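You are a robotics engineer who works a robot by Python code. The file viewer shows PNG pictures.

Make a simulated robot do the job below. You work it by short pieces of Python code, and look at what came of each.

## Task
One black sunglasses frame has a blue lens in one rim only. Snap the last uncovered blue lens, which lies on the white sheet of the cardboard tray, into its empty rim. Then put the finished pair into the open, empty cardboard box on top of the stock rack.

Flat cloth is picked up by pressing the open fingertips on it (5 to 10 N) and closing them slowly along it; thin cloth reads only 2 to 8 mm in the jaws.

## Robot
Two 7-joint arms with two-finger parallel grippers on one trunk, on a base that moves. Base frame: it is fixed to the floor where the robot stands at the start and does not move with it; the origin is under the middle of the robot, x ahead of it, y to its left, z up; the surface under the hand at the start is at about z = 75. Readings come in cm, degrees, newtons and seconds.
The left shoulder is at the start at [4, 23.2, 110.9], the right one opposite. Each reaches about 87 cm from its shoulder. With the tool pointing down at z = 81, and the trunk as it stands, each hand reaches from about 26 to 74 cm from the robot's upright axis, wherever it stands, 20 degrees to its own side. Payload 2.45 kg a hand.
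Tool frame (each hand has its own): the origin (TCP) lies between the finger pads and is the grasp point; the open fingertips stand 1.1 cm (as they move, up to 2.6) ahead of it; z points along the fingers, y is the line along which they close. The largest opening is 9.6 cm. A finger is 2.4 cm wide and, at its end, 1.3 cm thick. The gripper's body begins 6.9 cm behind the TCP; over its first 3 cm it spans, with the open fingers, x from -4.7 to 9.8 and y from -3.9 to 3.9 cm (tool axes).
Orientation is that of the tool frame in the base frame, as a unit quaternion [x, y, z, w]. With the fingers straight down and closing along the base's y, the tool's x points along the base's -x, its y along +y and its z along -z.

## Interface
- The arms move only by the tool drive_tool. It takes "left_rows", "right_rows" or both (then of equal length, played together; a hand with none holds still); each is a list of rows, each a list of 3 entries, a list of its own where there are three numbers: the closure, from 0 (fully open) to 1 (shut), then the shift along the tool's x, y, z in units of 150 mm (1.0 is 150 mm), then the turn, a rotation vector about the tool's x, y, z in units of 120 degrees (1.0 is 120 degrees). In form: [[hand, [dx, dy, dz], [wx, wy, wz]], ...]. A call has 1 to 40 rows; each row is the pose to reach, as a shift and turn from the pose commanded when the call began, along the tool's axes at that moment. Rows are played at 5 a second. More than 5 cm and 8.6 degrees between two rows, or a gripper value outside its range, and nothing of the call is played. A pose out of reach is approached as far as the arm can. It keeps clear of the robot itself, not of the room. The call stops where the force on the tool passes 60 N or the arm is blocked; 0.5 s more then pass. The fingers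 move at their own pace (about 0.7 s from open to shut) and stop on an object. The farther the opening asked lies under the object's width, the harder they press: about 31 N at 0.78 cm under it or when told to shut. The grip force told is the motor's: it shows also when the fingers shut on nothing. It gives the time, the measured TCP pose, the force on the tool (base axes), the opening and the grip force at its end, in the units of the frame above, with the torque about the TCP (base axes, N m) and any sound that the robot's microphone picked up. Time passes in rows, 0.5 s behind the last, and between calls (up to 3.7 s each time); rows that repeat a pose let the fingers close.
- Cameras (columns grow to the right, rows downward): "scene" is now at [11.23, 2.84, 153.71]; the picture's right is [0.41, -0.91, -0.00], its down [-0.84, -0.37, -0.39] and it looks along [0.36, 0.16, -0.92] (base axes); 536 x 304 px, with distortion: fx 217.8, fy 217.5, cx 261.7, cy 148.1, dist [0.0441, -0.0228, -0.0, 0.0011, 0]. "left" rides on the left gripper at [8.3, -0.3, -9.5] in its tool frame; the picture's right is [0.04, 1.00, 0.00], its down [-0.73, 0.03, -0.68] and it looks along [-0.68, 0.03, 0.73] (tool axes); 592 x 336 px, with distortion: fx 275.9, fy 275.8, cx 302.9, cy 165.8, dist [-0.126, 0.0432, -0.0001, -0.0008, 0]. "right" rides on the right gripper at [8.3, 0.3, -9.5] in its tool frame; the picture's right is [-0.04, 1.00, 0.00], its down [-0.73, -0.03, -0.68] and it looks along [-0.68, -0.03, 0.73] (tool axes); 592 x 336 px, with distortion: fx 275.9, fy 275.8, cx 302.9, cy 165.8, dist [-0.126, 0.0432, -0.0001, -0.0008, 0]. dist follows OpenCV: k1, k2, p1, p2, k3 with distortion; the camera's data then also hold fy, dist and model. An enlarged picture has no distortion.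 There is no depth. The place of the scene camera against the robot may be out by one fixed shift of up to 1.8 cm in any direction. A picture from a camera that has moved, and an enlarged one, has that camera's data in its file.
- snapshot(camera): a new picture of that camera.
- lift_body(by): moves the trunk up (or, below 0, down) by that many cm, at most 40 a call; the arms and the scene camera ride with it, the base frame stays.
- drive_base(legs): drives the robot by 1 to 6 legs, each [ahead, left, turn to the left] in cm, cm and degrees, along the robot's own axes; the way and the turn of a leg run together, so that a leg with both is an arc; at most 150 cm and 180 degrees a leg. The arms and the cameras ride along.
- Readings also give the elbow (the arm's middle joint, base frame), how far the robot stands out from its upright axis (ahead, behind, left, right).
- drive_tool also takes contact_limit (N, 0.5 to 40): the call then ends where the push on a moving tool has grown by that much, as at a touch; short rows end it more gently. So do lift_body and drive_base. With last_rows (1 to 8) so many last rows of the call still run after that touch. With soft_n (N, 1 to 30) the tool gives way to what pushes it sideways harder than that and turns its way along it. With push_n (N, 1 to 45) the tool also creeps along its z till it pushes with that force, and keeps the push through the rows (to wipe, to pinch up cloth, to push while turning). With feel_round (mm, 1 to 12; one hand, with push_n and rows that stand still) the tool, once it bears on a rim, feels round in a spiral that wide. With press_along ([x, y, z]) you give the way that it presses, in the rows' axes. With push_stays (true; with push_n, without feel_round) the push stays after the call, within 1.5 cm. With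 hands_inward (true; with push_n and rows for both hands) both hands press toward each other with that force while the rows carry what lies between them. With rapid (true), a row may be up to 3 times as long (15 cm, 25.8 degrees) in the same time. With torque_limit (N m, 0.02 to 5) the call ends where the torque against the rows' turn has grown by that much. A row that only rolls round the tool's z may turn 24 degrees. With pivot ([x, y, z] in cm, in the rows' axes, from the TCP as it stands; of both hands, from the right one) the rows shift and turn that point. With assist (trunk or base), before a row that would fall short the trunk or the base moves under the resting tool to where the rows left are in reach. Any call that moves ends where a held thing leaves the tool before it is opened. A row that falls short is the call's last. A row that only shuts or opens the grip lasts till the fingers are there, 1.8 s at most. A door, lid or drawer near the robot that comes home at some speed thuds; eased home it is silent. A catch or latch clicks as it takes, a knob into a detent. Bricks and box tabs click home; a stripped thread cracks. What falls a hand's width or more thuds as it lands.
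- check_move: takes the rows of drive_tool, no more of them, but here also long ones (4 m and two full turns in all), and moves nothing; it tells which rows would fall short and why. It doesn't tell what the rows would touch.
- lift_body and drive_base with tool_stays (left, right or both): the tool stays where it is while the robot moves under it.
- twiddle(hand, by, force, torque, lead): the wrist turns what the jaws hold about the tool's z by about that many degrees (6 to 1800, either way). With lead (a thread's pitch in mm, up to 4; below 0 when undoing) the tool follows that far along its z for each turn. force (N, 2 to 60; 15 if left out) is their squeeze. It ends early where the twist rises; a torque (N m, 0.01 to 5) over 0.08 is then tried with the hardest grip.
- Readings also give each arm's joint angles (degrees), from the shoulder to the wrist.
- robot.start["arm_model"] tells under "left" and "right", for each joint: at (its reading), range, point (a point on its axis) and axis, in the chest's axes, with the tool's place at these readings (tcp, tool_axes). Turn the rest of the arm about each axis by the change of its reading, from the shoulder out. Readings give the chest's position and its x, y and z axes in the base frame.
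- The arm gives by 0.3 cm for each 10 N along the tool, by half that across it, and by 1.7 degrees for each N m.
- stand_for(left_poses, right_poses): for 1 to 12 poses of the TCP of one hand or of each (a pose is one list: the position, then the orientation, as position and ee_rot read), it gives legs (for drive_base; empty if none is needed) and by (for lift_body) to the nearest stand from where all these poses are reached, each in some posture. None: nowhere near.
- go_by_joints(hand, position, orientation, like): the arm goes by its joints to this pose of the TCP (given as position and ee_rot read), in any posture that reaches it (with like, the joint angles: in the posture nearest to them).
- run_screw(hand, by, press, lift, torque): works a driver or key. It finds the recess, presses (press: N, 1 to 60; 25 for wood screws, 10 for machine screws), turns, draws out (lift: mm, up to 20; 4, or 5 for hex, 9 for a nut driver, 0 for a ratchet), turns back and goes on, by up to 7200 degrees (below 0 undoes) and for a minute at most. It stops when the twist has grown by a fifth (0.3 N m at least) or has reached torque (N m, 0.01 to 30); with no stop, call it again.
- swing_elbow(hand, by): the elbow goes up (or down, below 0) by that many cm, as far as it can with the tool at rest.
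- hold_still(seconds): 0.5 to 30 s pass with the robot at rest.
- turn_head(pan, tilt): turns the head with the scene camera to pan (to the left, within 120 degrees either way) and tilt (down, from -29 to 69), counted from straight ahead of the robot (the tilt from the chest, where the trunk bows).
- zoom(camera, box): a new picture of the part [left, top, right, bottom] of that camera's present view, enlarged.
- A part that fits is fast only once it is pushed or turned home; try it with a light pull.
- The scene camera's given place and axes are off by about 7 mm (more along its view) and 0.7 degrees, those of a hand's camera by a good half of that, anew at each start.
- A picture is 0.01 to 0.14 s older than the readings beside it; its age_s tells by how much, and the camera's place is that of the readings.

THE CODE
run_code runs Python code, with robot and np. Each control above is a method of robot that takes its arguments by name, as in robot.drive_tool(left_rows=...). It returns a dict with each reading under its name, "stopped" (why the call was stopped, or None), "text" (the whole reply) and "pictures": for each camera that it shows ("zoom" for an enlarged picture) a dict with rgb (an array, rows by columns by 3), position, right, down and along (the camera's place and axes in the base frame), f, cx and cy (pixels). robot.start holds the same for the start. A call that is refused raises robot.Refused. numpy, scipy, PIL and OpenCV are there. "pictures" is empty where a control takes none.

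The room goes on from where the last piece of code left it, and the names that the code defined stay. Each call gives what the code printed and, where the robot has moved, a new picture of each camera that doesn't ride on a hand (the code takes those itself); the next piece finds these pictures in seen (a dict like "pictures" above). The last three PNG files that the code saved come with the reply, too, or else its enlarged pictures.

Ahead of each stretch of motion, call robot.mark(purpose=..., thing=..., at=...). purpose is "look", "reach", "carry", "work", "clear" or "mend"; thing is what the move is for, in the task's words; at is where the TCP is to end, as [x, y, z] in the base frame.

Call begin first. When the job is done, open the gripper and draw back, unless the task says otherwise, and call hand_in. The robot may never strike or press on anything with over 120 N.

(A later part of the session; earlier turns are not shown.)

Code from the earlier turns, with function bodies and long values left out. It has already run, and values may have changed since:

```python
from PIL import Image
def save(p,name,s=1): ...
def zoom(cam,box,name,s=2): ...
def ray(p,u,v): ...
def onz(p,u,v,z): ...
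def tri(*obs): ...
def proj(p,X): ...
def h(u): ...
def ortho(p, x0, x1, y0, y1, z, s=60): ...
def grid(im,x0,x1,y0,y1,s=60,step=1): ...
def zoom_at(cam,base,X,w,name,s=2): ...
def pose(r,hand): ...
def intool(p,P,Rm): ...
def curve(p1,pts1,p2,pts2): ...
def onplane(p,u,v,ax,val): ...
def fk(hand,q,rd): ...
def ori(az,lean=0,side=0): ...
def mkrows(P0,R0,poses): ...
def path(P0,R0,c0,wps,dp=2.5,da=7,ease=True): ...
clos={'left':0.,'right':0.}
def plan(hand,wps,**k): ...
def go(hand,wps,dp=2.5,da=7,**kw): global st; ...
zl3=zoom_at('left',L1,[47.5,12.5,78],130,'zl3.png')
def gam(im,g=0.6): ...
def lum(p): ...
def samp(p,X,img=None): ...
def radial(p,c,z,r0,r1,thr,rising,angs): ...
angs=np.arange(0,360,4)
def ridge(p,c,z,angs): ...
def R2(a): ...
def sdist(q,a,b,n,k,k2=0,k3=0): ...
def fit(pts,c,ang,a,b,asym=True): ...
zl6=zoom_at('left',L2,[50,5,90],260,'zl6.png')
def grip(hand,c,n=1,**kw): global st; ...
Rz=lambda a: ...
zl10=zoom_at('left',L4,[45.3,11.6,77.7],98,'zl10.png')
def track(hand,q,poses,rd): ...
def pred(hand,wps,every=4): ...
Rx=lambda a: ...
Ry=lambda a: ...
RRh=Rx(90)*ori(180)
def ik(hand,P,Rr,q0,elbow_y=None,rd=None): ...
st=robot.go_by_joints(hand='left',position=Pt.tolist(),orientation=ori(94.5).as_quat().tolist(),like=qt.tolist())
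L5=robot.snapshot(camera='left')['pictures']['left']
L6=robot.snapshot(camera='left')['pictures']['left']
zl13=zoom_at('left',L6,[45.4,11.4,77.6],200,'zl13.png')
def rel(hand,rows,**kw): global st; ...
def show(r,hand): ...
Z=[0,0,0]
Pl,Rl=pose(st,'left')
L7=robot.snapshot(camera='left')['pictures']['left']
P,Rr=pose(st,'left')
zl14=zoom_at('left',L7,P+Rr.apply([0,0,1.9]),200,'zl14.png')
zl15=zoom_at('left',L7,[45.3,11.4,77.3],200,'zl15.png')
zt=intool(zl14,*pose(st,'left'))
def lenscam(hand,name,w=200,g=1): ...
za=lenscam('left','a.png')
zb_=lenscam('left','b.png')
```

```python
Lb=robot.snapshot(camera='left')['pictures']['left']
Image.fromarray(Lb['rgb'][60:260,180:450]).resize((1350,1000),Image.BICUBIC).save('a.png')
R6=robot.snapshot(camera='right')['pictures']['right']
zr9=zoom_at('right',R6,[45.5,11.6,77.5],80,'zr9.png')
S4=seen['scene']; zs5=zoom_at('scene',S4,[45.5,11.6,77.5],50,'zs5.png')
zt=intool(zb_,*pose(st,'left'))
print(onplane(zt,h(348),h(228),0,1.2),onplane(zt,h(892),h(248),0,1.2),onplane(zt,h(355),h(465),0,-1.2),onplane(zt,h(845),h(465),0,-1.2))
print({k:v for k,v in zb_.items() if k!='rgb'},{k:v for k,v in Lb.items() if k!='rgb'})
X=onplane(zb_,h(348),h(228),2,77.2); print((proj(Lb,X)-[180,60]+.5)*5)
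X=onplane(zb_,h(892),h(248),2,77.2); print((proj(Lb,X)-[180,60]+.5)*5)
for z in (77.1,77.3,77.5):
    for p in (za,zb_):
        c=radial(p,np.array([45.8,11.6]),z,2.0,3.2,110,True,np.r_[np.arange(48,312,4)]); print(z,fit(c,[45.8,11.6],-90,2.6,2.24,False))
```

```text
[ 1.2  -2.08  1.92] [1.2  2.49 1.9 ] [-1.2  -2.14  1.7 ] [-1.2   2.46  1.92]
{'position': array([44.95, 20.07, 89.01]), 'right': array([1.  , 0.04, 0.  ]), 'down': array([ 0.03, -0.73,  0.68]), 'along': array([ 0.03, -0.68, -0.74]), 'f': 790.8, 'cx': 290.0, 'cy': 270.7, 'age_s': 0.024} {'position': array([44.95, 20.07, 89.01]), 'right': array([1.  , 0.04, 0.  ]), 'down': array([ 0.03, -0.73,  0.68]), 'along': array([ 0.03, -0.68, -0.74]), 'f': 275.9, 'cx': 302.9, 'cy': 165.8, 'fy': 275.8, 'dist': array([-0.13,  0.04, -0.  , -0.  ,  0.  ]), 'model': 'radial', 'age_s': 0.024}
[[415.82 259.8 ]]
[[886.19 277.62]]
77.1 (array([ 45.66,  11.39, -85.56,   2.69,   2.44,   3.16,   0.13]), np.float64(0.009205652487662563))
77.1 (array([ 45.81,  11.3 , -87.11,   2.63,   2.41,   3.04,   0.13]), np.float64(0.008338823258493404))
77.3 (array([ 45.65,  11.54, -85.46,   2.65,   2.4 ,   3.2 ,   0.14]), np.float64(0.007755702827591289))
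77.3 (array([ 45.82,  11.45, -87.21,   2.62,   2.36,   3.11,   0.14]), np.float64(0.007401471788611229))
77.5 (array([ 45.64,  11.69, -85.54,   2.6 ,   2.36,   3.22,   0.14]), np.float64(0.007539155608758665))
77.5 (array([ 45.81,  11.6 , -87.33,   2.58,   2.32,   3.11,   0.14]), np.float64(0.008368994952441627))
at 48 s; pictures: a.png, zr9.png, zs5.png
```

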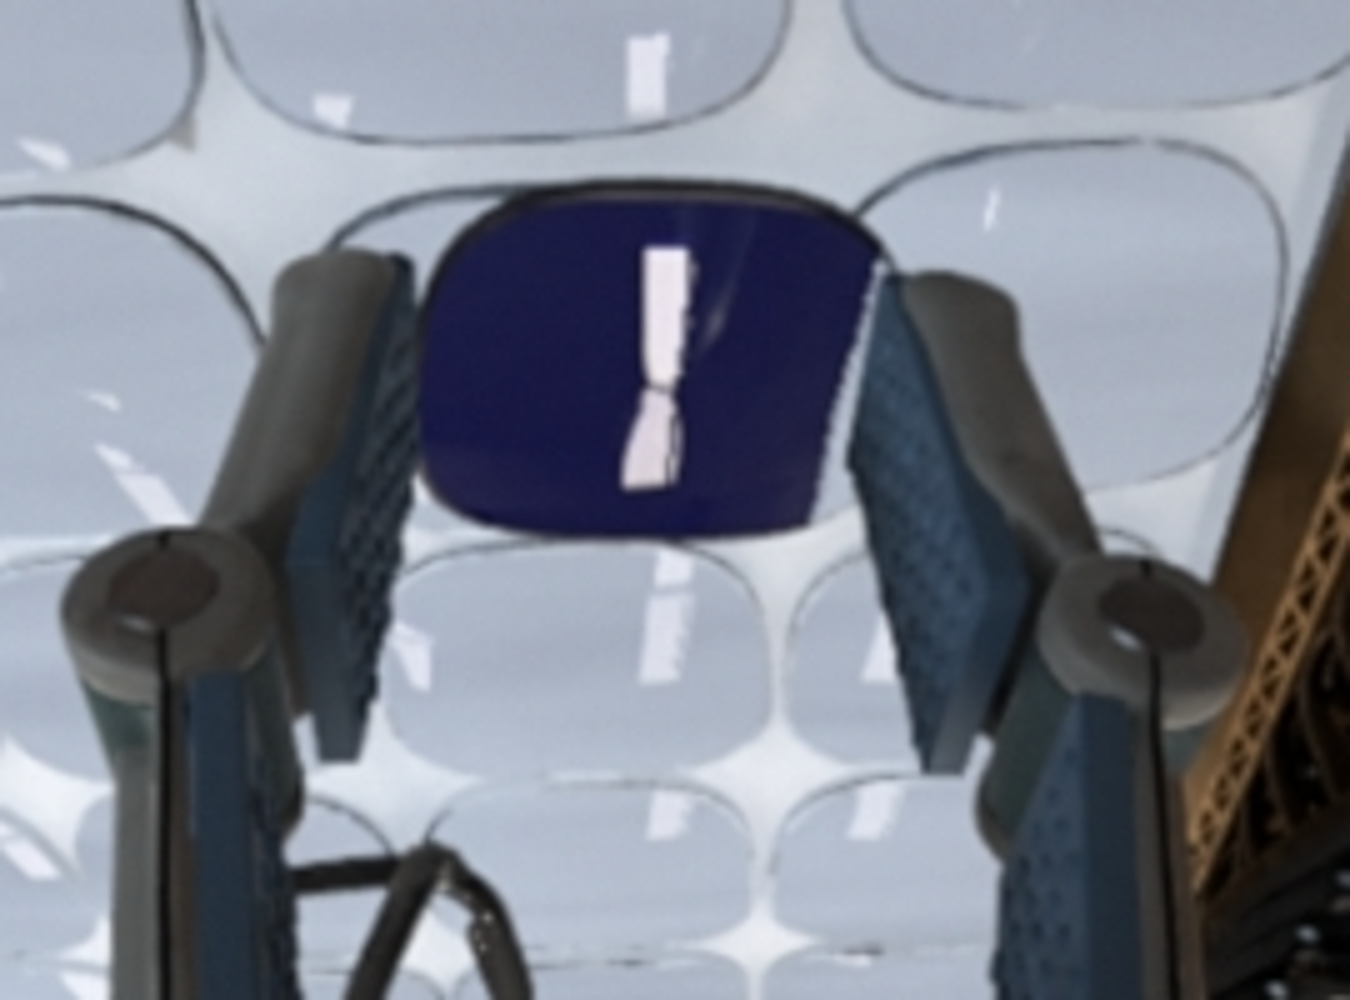

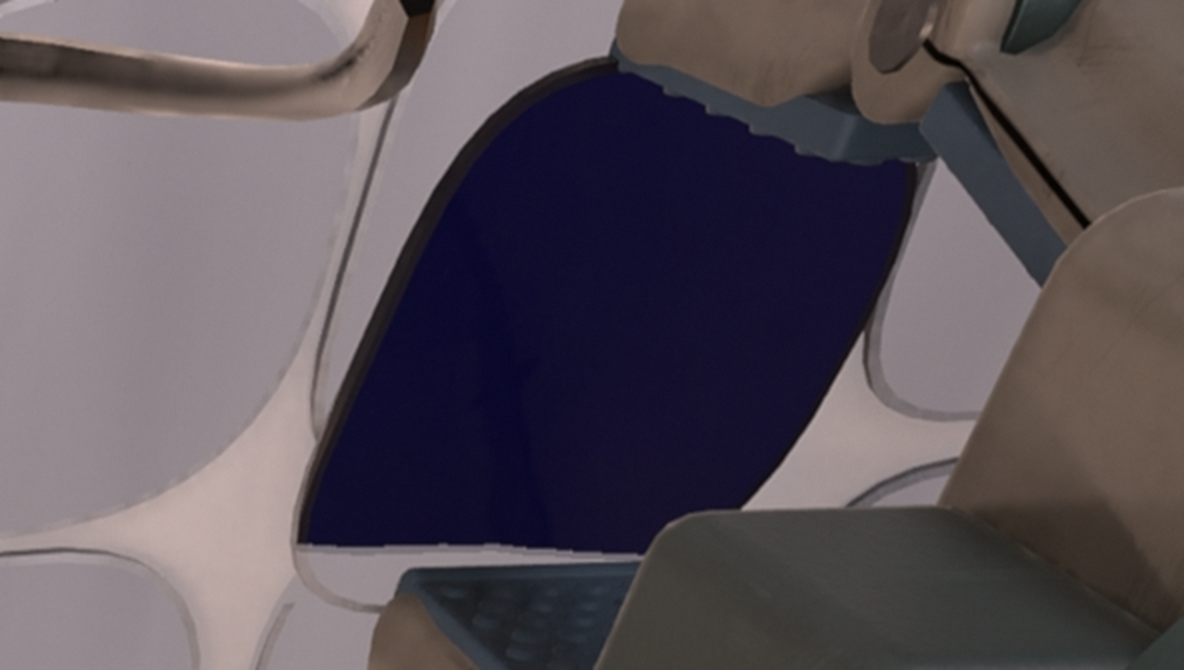

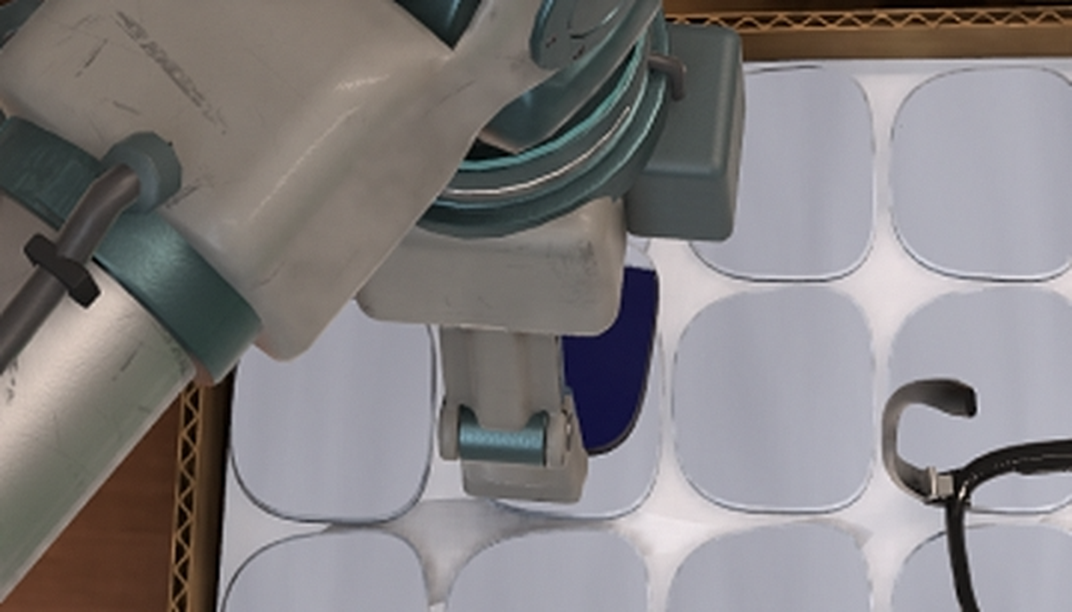

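```python
B=(38,54,5,19)
zw=zoom_at('left',Lb,[46,11.4,77.3],400,'zw.png')
ims=[grid(ortho(p,*B,77.1,30),*B,30,2) for p in (zl3,zl10,L5,L6,za,zw)]
Image.fromarray(np.vstack([np.hstack(ims[:3]),np.hstack(ims[3:])])).save('o1.png')
zs6=zoom_at('scene',S4,[41,0,77.5],130,'zs6.png')
```

```text
at 48 s; pictures: zw.png, o1.png, zs6.png
```

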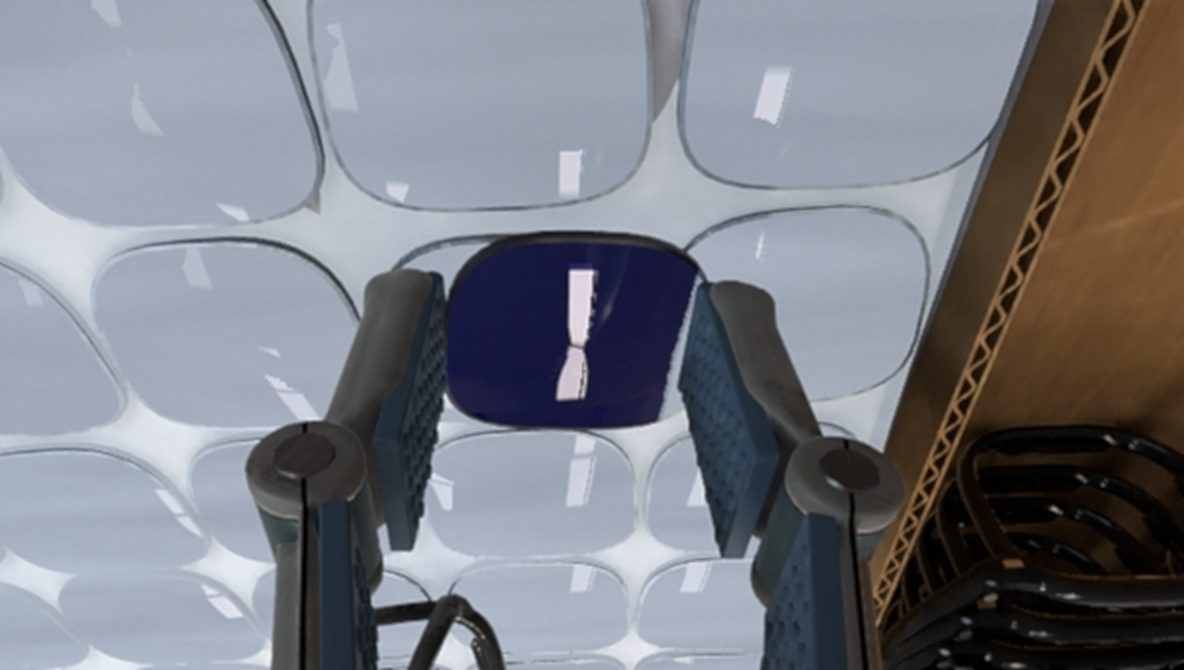

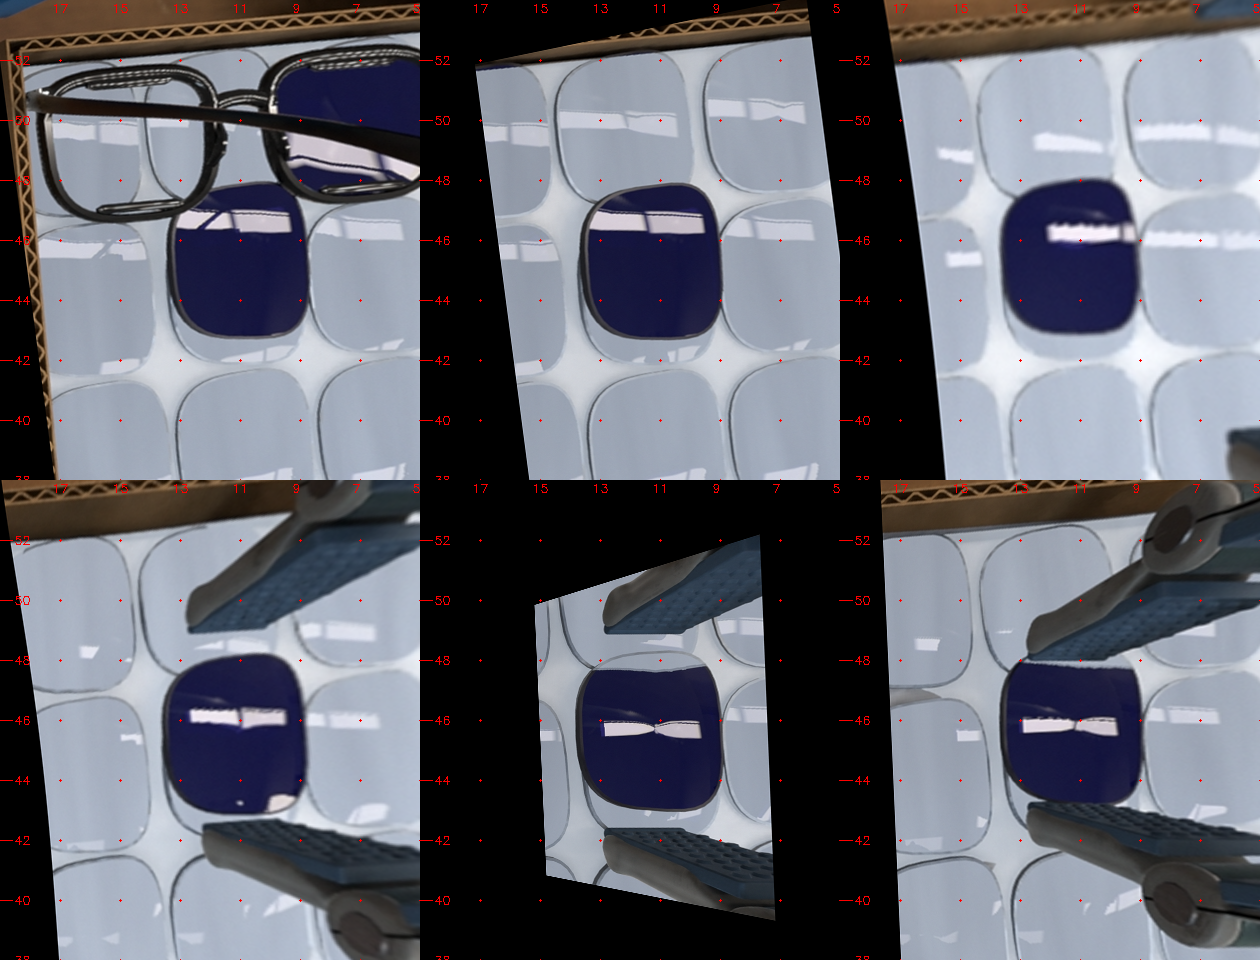

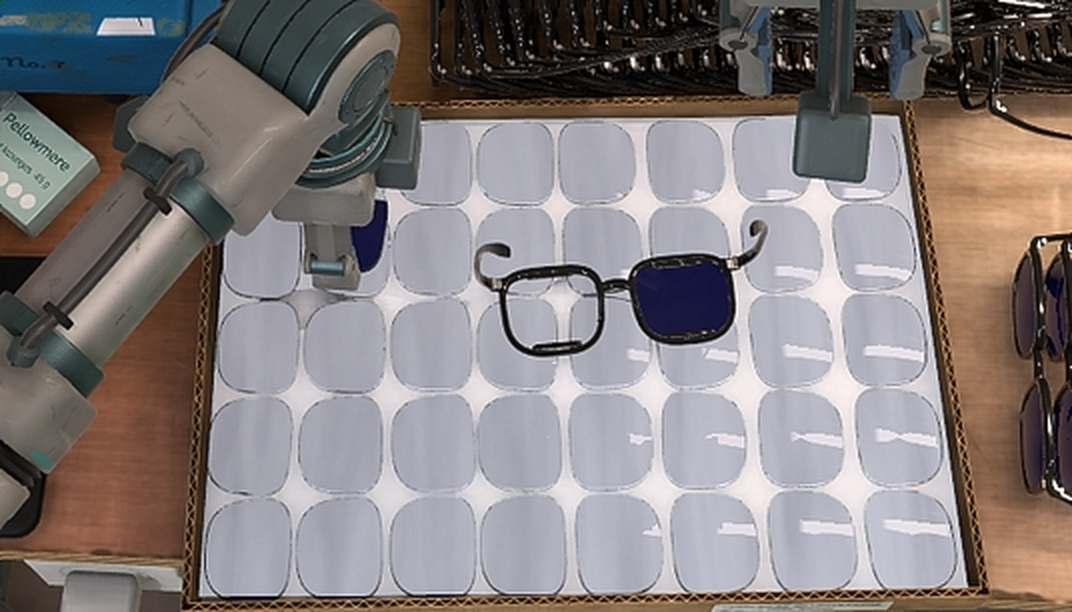

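```python
print('far tip',tri((zr9,h(403),h(572)),(zb_,h(845),h(467))))
print('near tip',tri((zr9,h(615),h(60)),(zb_,h(357),h(460))))
print('lens/sheet',tri((zr9,h(303),h(545)),(zb_,h(805),h(540))))
pR=[(610,68),(560,82),(510,125),(470,175),(430,245),(390,330),(350,415),(318,490)]
pL=[(358,470),(375,505),(420,535),(500,550),(600,553),(700,552),(780,545),(803,538)]
for u,v in pR:
    pl=np.array(pL,float); t=np.linspace(0,len(pl)-1,300); q=np.stack([np.interp(t,range(len(pl)),pl[:,i]) for i in(0,1)],1)
    print(min((tri((zr9,h(u),h(v)),(zb_,h(a),h(b))) for a,b in q),key=lambda x:x[1][0]))
print('right tip seen by left', [onplane(zl6,h(590),h(157),1,y) for y in (6.65,7.2,7.7)])
z1_=zoom_at('left',Lb,[47.8,11.4,77.4],98,'a.png'); Image.fromarray(gam(z1_['rgb'],0.8)).resize((1184,670),Image.BICUBIC).save('a.png')
z2_=zoom_at('left',Lb,[43.3,11.4,77.4],98,'b.png'); Image.fromarray(gam(z2_['rgb'],0.6)).resize((1184,670),Image.BICUBIC).save('b.png')
```

```text
far tip (array([47.77, 10.69, 77.65]), [0.10519248749769193, 0.1051924874976895])
near tip (array([43.23, 10.64, 77.71]), [0.10193669842504359, 0.10193669842505226])
lens/sheet (array([47.53,  9.68, 77.56]), [0.11870180599851797, 0.11870180599851589])
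(array([43.26, 10.59, 77.8 ]), [0.08603578257938731, 0.08603578257939533])
(array([43.32, 10.33, 77.58]), [0.0004529222481192153, 0.00045292224812471194])
(array([43.63,  9.96, 77.75]), [0.0016769419199530273, 0.0016769419199707516])
(array([44.02,  9.75, 77.81]), [0.0032913840411932143, 0.0032913840411923304])
(array([44.61,  9.64, 77.82]), [0.002134048671606318, 0.002134048671608778])
(array([45.36,  9.59, 77.78]), [0.002486423445553055, 0.002486423445557948])
(array([46.14,  9.56, 77.72]), [0.001889345690293792, 0.001889345690290632])
(array([46.85,  9.56, 77.66]), [0.002577910532274296, 0.0025779105322584583])
right tip seen by left [array([49.9 ,  6.65, 84.76]), array([49.81,  7.2 , 85.22]), array([49.73,  7.7 , 85.63])]
at 48 s; pictures: a.png, b.png
```

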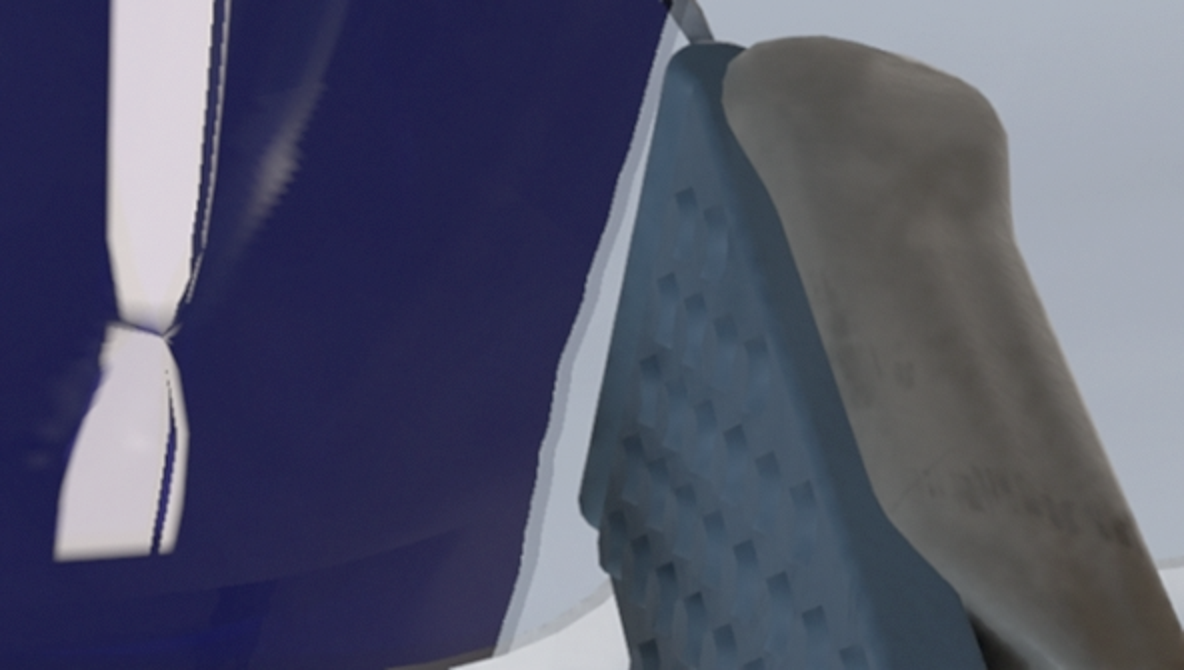

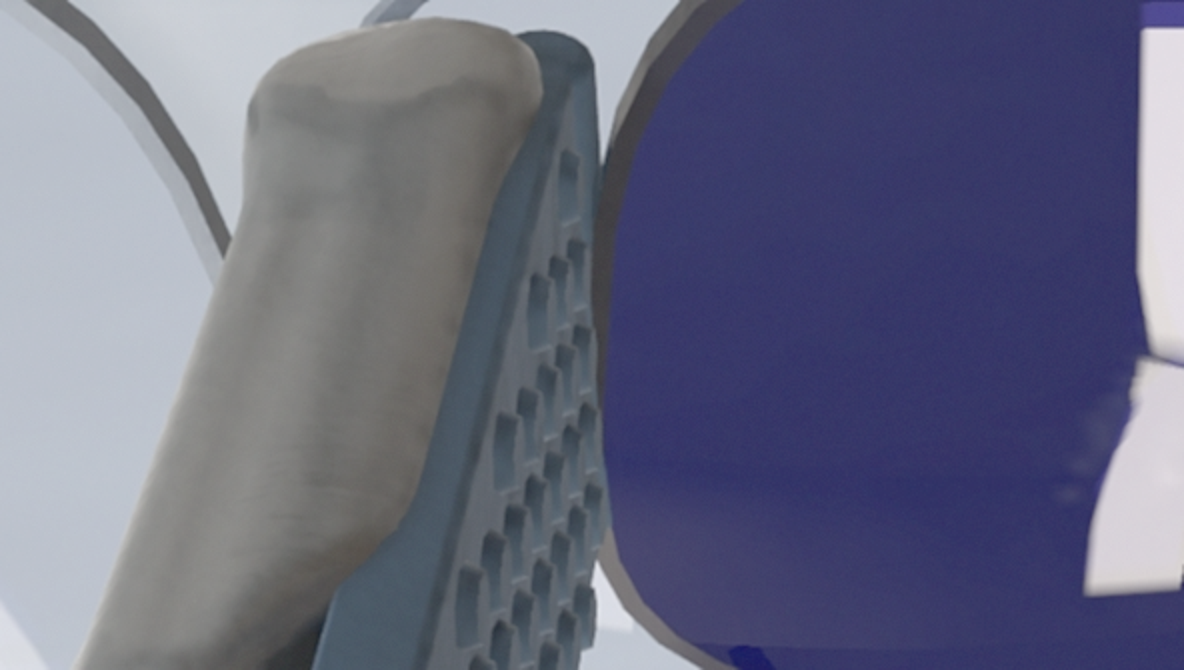

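```python
def plan2(wl,wr,n):
    out={}
    for hand,w in (('left',wl),('right',wr)):
        P0,R0=pose(st,hand); lo,hi=0.01,50
        for _ in range(40):
            m=(lo+hi)/2
            if len(path(P0,R0,clos[hand],w,dp=2.5*m,da=7*m))>n: lo=m
            else: hi=m
        ps=path(P0,R0,clos[hand],w,dp=2.5*hi,da=7*hi); ps+= [ps[-1]]*(n-len(ps))
        out[hand+'_rows']=mkrows(P0,R0,ps)
    return out
RLh=Rx(-90)*ori(180)
print(robot.check_move(**plan2([([44.2,11.6,82],ori(180),.5),([44.2,11.6,87],ori(180),.5),([45,9,99],Rx(-45)*ori(180),.5),([44.35,3,106],RLh,.55)],[([47,-9,106],RRh,.4),([47,-1.4,106],RRh,.45)],36))['text'])
robot.mark(purpose='mend',thing='blue lens',at=[44.2,11.6,79.3])
rel('left',[(0.48,Z,Z),(0.40,Z,Z),(0.32,[0,0,0],Z),(0.32,[0,0,-0.7],Z),(0.32,[0,0,-1.8],Z)])
go('left',[([44.2,11.6,81.8],ori(182),0.38)],dp=1.5,da=8)
L8=robot.snapshot(camera='left')['pictures']['left']
zl16=zoom_at('left',L8,[45.6,11.5,77.5],220,'zl16.png')
R6=robot.snapshot(camera='right')['pictures']['right']
zr10=zoom_at('right',R6,[45.5,11.6,77.5],80,'zr10.png')
```

```text
every row is in reach
stopped: None t 50.2 {'position': [45.48, 11.96, 81.08], 'ee_rot': [0.706, 0.708, 0.003, 0.001], 'wrist_force': [-0.3, 0.0, 0.4], 'torque': [0.03, 0.02, 0.02], 'finger_gap': 6.53, 'grasp_force': 0.2, 'joint angles': [23.6, 11.9, -35.8, 84.5, 22.6, -96.7, -56.1], 'elbow': [17.83, 28.51, 100.98]} {}
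stopped: None t 53.3 {'position': [44.1, 11.5, 81.65], 'ee_rot': [-0.018, 1.0, 0.0, -0.004], 'wrist_force': [-0.1, 0.0, 1.0], 'torque': [0.0, 0.02, -0.01], 'finger_gap': 5.9, 'grasp_force': 0.2, 'joint angles': [14.6, -4.5, -14.5, 87.7, -0.6, -102.8, 17.0], 'elbow': [13.17, 19.68, 98.8]} {}
at 53 s; pictures: scene, zl16.png, zr10.png
```

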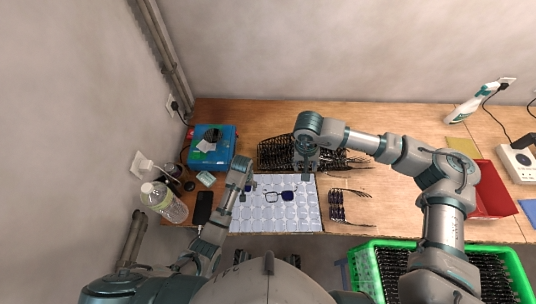

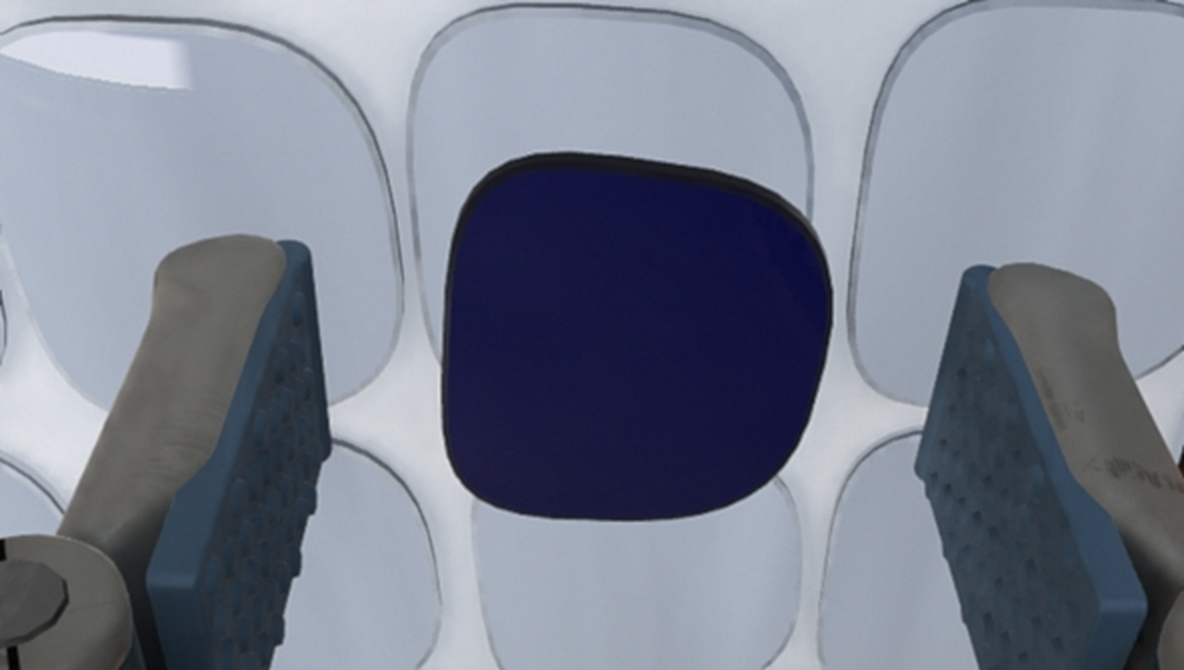

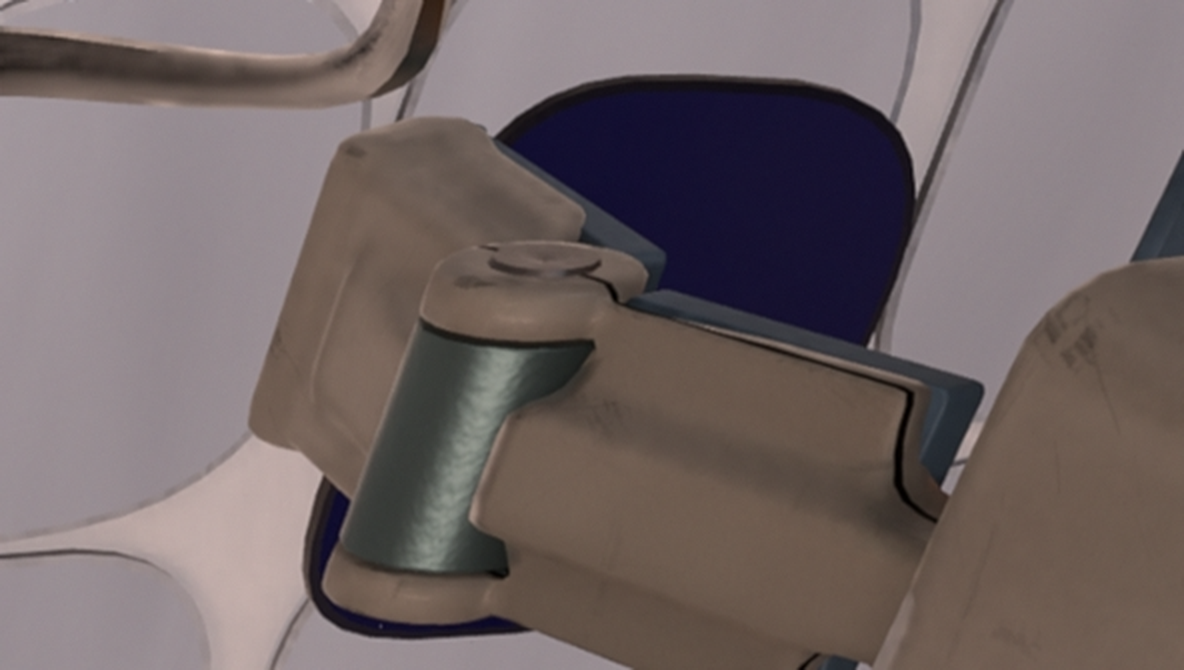

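```python
for z in (77.3,77.5,77.7):
    c=radial(zl16,np.array([45.7,11.6]),z,1.5,3.2,100,True,angs); print(z,fit(c,[45.7,11.6],-90,2.6,2.24,False))
zt=intool(zl16,*pose(st,'left'))
print(onplane(zt,h(309),h(246),0,1.2),onplane(zt,h(964),h(269),0,1.2),onplane(zt,h(330),h(453),0,-1.2),onplane(zt,h(917),h(470),0,-1.2))
print(zt['position'])
```

```text
77.3 (array([ 45.95,  12.  , -91.39,   2.61,   2.27,   3.2 ,   0.09]), np.float64(0.012354492651747984))
77.5 (array([ 45.81,  11.98, -91.4 ,   2.57,   2.23,   3.2 ,   0.09]), np.float64(0.014355296769163847))
77.7 (array([ 45.66,  11.97, -91.5 ,   2.54,   2.2 ,   3.19,   0.09]), np.float64(0.013118488920796298))
[ 1.2  -2.69  1.67] [1.2  3.26 1.65] [-1.2  -2.71  1.62] [-1.2   3.28  1.63]
[ 8.28 -0.28 -9.5 ]
at 53 s; pictures: none, as the robot has not moved
```

```python
go('left',[([44.23,11.74,80.3],ori(178.6),0.44)],dp=0.7,da=2)
go('left',[([44.23,11.74,79.1],ori(178.6),0.44)],dp=0.12,contact_limit=2)
za=lenscam('left','a.png')
```

```text
stopped: None t 54.4 {'position': [44.18, 11.72, 80.48], 'ee_rot': [0.012, 1.0, -0.001, 0.003], 'wrist_force': [-0.5, -0.2, -0.6], 'torque': [-0.01, 0.01, 0.04], 'finger_gap': 5.51, 'grasp_force': 0.1, 'joint angles': [14.3, -3.5, -15.2, 86.0, 0.4, -99.9, 14.3], 'elbow': [13.09, 20.3, 98.56]} {}
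stopped: stopped in row 12 (left hand): the force on the tool changed by as much as was asked; the commanded pose now lies on the row's line, as far along as the tool got t 57.2 {'position': [44.33, 11.7, 79.38], 'ee_rot': [0.01, 1.0, 0.0, 0.002], 'wrist_force': [0.5, 0.2, -0.1], 'torque': [0.02, 0.03, 0.0], 'finger_gap': 5.34, 'grasp_force': 0.6, 'joint angles': [14.4, -3.5, -15.2, 83.9, 0.3, -98.3, 14.4], 'elbow': [13.19, 20.25, 98.46]} {}
at 57 s; pictures: scene, a.png
```

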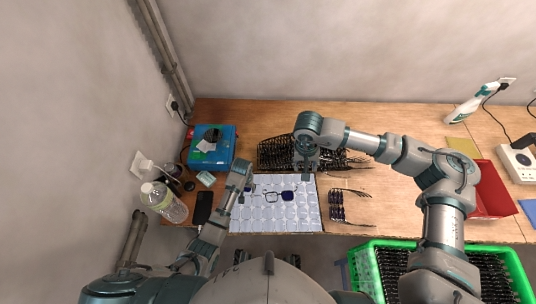

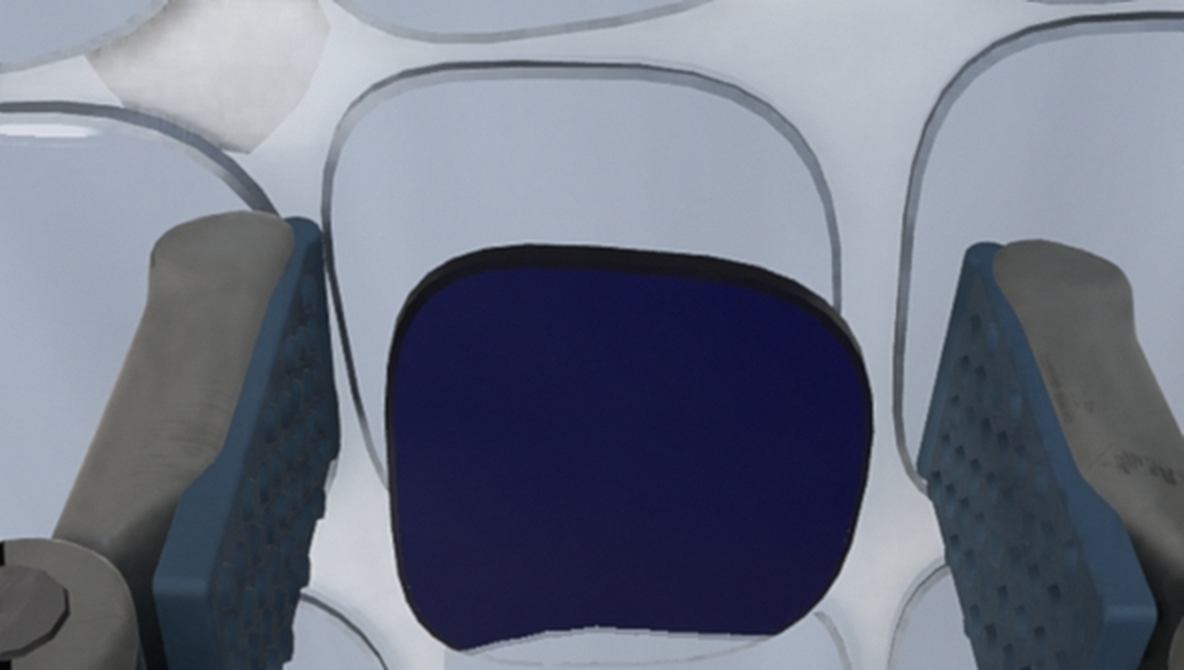

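```python
rel('left',[(0.49,[0,0,0.03],Z),(0.54,[0,0,0.05],Z),(0.59,[0,0,0.05],Z)])
zb_=lenscam('left','b.png',230)
```

```text
stopped: None t 64.2 {'position': [44.29, 11.65, 79.43], 'ee_rot': [0.01, 1.0, 0.001, 0.0], 'wrist_force': [0.3, -0.3, 1.3], 'torque': [-0.01, -0.03, 0.01], 'finger_gap': 3.99, 'grasp_force': 9.2, 'joint angles': [14.5, -3.6, -15.3, 83.8, 0.2, -98.5, 14.5], 'elbow': [13.36, 20.06, 98.49]} {}
at 64 s; pictures: scene, b.png
```

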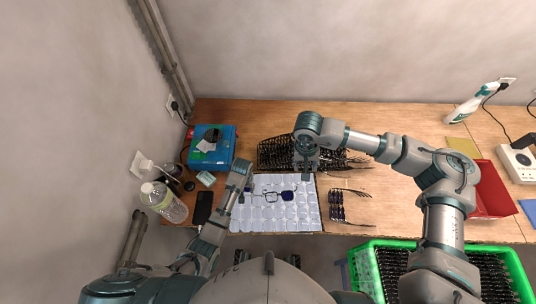

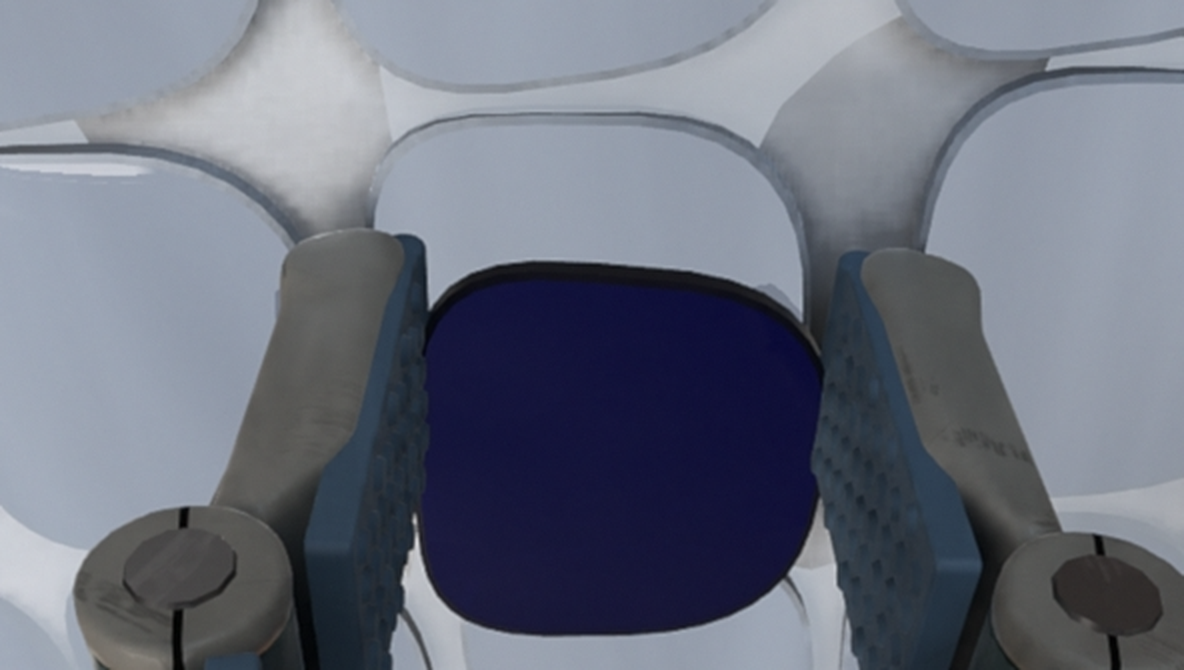

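```python
robot.mark(purpose='carry',thing='blue lens, to the right hand to turn it over',at=[44.4,3,106])
rel('left',[(0.59,[0,0,-0.3],Z),(0.59,[0,0,-0.8],Z),(0.59,[0,0,-1.5],Z),(0.59,[0,0,-2.2],Z)])
zc=lenscam('left','b.png',230)
R6=robot.snapshot(camera='right')['pictures']['right']
zr10=zoom_at('right',R6,[45.5,11.6,79.5],90,'zr10.png')
```

```text
stopped: stopped in row 4 (left hand): the held thing left the tool; the commanded pose is now the measured one t 65.5 {'position': [44.18, 11.74, 81.04], 'ee_rot': [0.015, 1.0, 0.002, -0.002], 'wrist_force': [-0.8, -0.2, 0.7], 'torque': [-0.01, -0.03, 0.0], 'finger_gap': 3.87, 'grasp_force': 0.2, 'joint angles': [14.8, -3.5, -15.4, 86.3, 0.3, -101.5, 14.1], 'elbow': [13.64, 20.26, 98.57]} {}
at 65 s; pictures: scene, b.png, zr10.png
```

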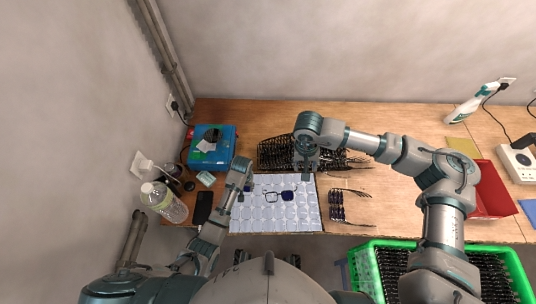

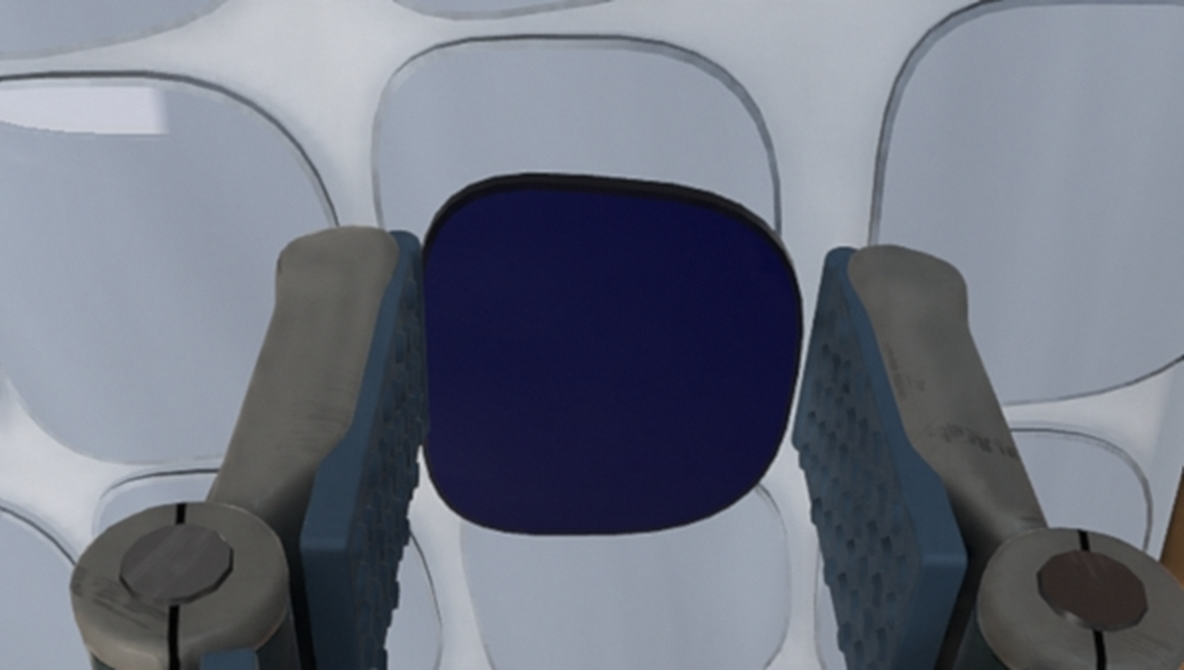

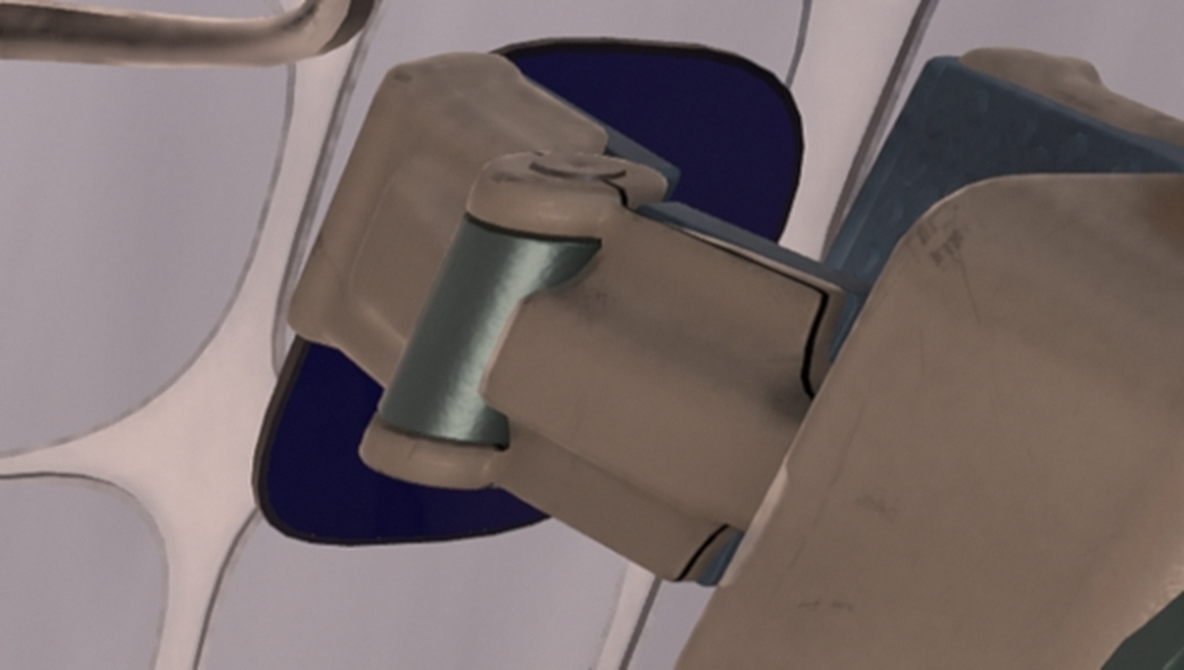

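```python
def crop(p,b,s=5,g=0.55): return np.asarray(Image.fromarray(gam(p['rgb'],g)[b[1]:b[3],b[0]:b[2]]).resize(((b[2]-b[0])*s,(b[3]-b[1])*s),Image.BICUBIC))
Image.fromarray(np.hstack([crop(zb_,(180,105,240,285)),crop(zb_,(380,105,440,285)),crop(zc,(180,105,240,285)),crop(zc,(380,105,440,285))])).save('a.png')
for p,c0 in ((za,[45.85,11.98]),(zb_,[45.85,11.98]),(zc,[45.85,11.98])):
    for z in (77.3,77.6,77.9):
        c=radial(p,np.array(c0),z,1.5,3.3,100,True,np.r_[np.arange(-70,72,3),np.arange(135,226,3)]); print(z,fit(c,c0,-90,2.6,2.24,False))
    print()
```

```text
77.3 (array([ 45.92,  12.02, -90.34,   2.57,   2.3 ,   3.17,   0.07]), np.float64(0.011875110050016836))
77.6 (array([ 45.67,  12.  , -90.5 ,   2.51,   2.25,   3.13,   0.07]), np.float64(0.016104326839965457))
77.9 (array([ 45.41,  11.98, -90.69,   2.44,   2.19,   3.14,   0.07]), np.float64(0.028091220411429328))

77.3 (array([ 46.07,  11.93, -90.15,   2.71,   2.33,   3.11,   0.07]), np.float64(0.010928178878750394))
77.6 (array([ 45.82,  11.91, -90.16,   2.64,   2.27,   3.1 ,   0.07]), np.float64(0.009952747641784707))
77.9 (array([ 45.56,  11.88, -89.97,   2.57,   2.22,   3.1 ,   0.07]), np.float64(0.010085614255096353))

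77.3 (array([ 45.82,  11.91, -91.12,   2.64,   2.31,   3.09,   0.07]), np.float64(0.008116882691785567))
77.6 (array([ 45.6 ,  11.9 , -91.22,   2.58,   2.24,   3.11,   0.07]), np.float64(0.010976047322151074))
77.9 (array([ 45.37,  11.88, -91.21,   2.52,   2.2 ,   3.1 ,   0.07]), np.float64(0.008014133306593521))
at 65 s; pictures: a.png
```

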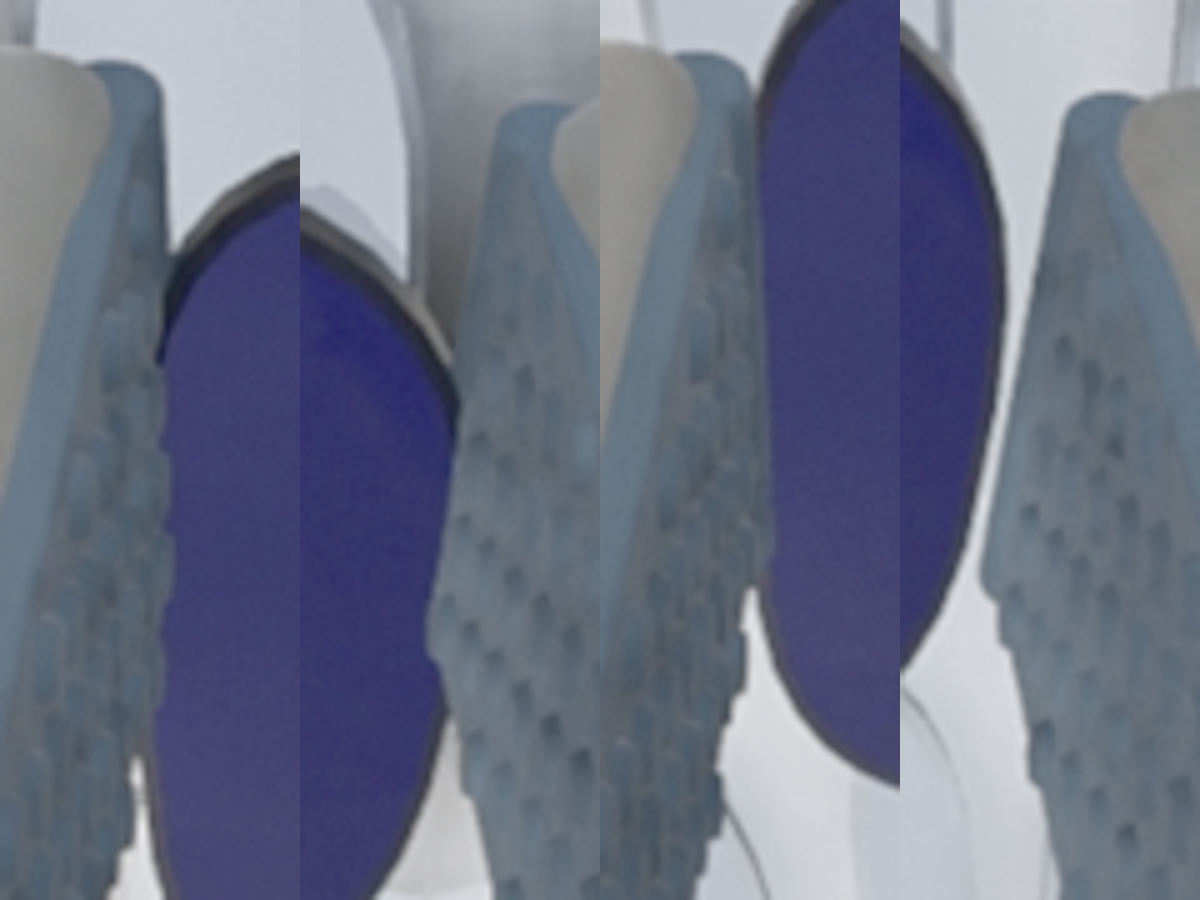

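```python
robot.mark(purpose='mend',thing='blue lens',at=[44.2,11.65,79.3])
go('left',[([44.2,11.66,80.7],ori(179),0.3),([44.2,11.66,79.8],ori(179),0.3)],dp=0.7,da=2)
go('left',[([44.2,11.66,78.7],ori(179),0.3)],dp=0.14,contact_limit=4)
za=lenscam('left','a.png',230)
grip('left',[0.34,0.38,0.42,0.46,0.495])
zb_=lenscam('left','b.png',230)
def lensfit(p,hand,c0=(-1.6,0.28),ang=-90,zs=(1.3,1.6,1.9,2.2),A=None,thr=100):
    t=intool(p,*pose(st,hand))
    for z in zs:
        c=radial(t,np.array(c0),z,1.5,3.3,thr,True,angs if A is None else A); print(z,fit(c,c0,ang,2.6,2.24,False))
A1=np.r_[np.arange(-45,46,3),np.arange(110,251,3)]
lensfit(zb_,'left',A=A1)
R6=robot.snapshot(camera='right')['pictures']['right']
zr10=zoom_at('right',R6,[45.5,11.6,77.5],80,'zr10.png')
```

```text
stopped: None t 67.1 {'position': [44.44, 11.67, 79.7], 'ee_rot': [0.008, 1.0, 0.001, 0.001], 'wrist_force': [-0.4, 0.0, 1.0], 'torque': [-0.02, 0.0, 0.0], 'finger_gap': 6.67, 'grasp_force': 0.0, 'joint angles': [14.5, -3.6, -15.1, 84.4, 0.1, -98.8, 14.7], 'elbow': [13.25, 20.14, 98.67]} {}
stopped: stopped in row 9 (left hand): the force on the tool changed by as much as was asked; the commanded pose now lies on the row's line, as far along as the tool got t 69.4 {'position': [44.18, 11.57, 79.09], 'ee_rot': [0.008, 1.0, 0.001, 0.002], 'wrist_force': [0.7, -0.1, 1.4], 'torque': [-0.02, 0.0, 0.01], 'finger_gap': 6.67, 'grasp_force': 0.6, 'joint angles': [14.1, -3.6, -15.2, 83.8, 0.1, -97.8, 14.7], 'elbow': [13.07, 20.49, 98.78]} {}
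stopped: None t 71.6 {'position': [44.26, 11.78, 79.21], 'ee_rot': [0.008, 1.0, 0.004, 0.001], 'wrist_force': [0.1, 1.6, 3.7], 'mean force': [-0.08, 0.52, 3.78], 'torque': [0.14, 0.03, -0.03], 'finger_gap': 4.83, 'grasp_force': 1.7, 'joint angles': [14.4, -3.6, -15.2, 83.7, 0.0, -98.2, 14.7], 'elbow': [13.53, 20.16, 98.78]} {}
1.3 (array([ -1.21,   0.71, -90.73,   2.54,   2.13,   3.3 ,   0.13]), np.float64(0.014384921730501524))
1.6 (array([ -1.54,   0.67, -91.85,   2.6 ,   2.12,   3.65,   0.03]), np.float64(0.018716897973881083))
1.9 (array([ -1.77,   0.73, -93.67,   2.65,   2.24,   3.28,   0.05]), np.float64(0.01219623387626402))
2.2 (array([ -2.04,   0.77, -93.66,   2.72,   2.31,   3.3 ,   0.05]), np.float64(0.00804510592051345))
at 72 s; pictures: scene, a.png, b.png, zr10.png
```

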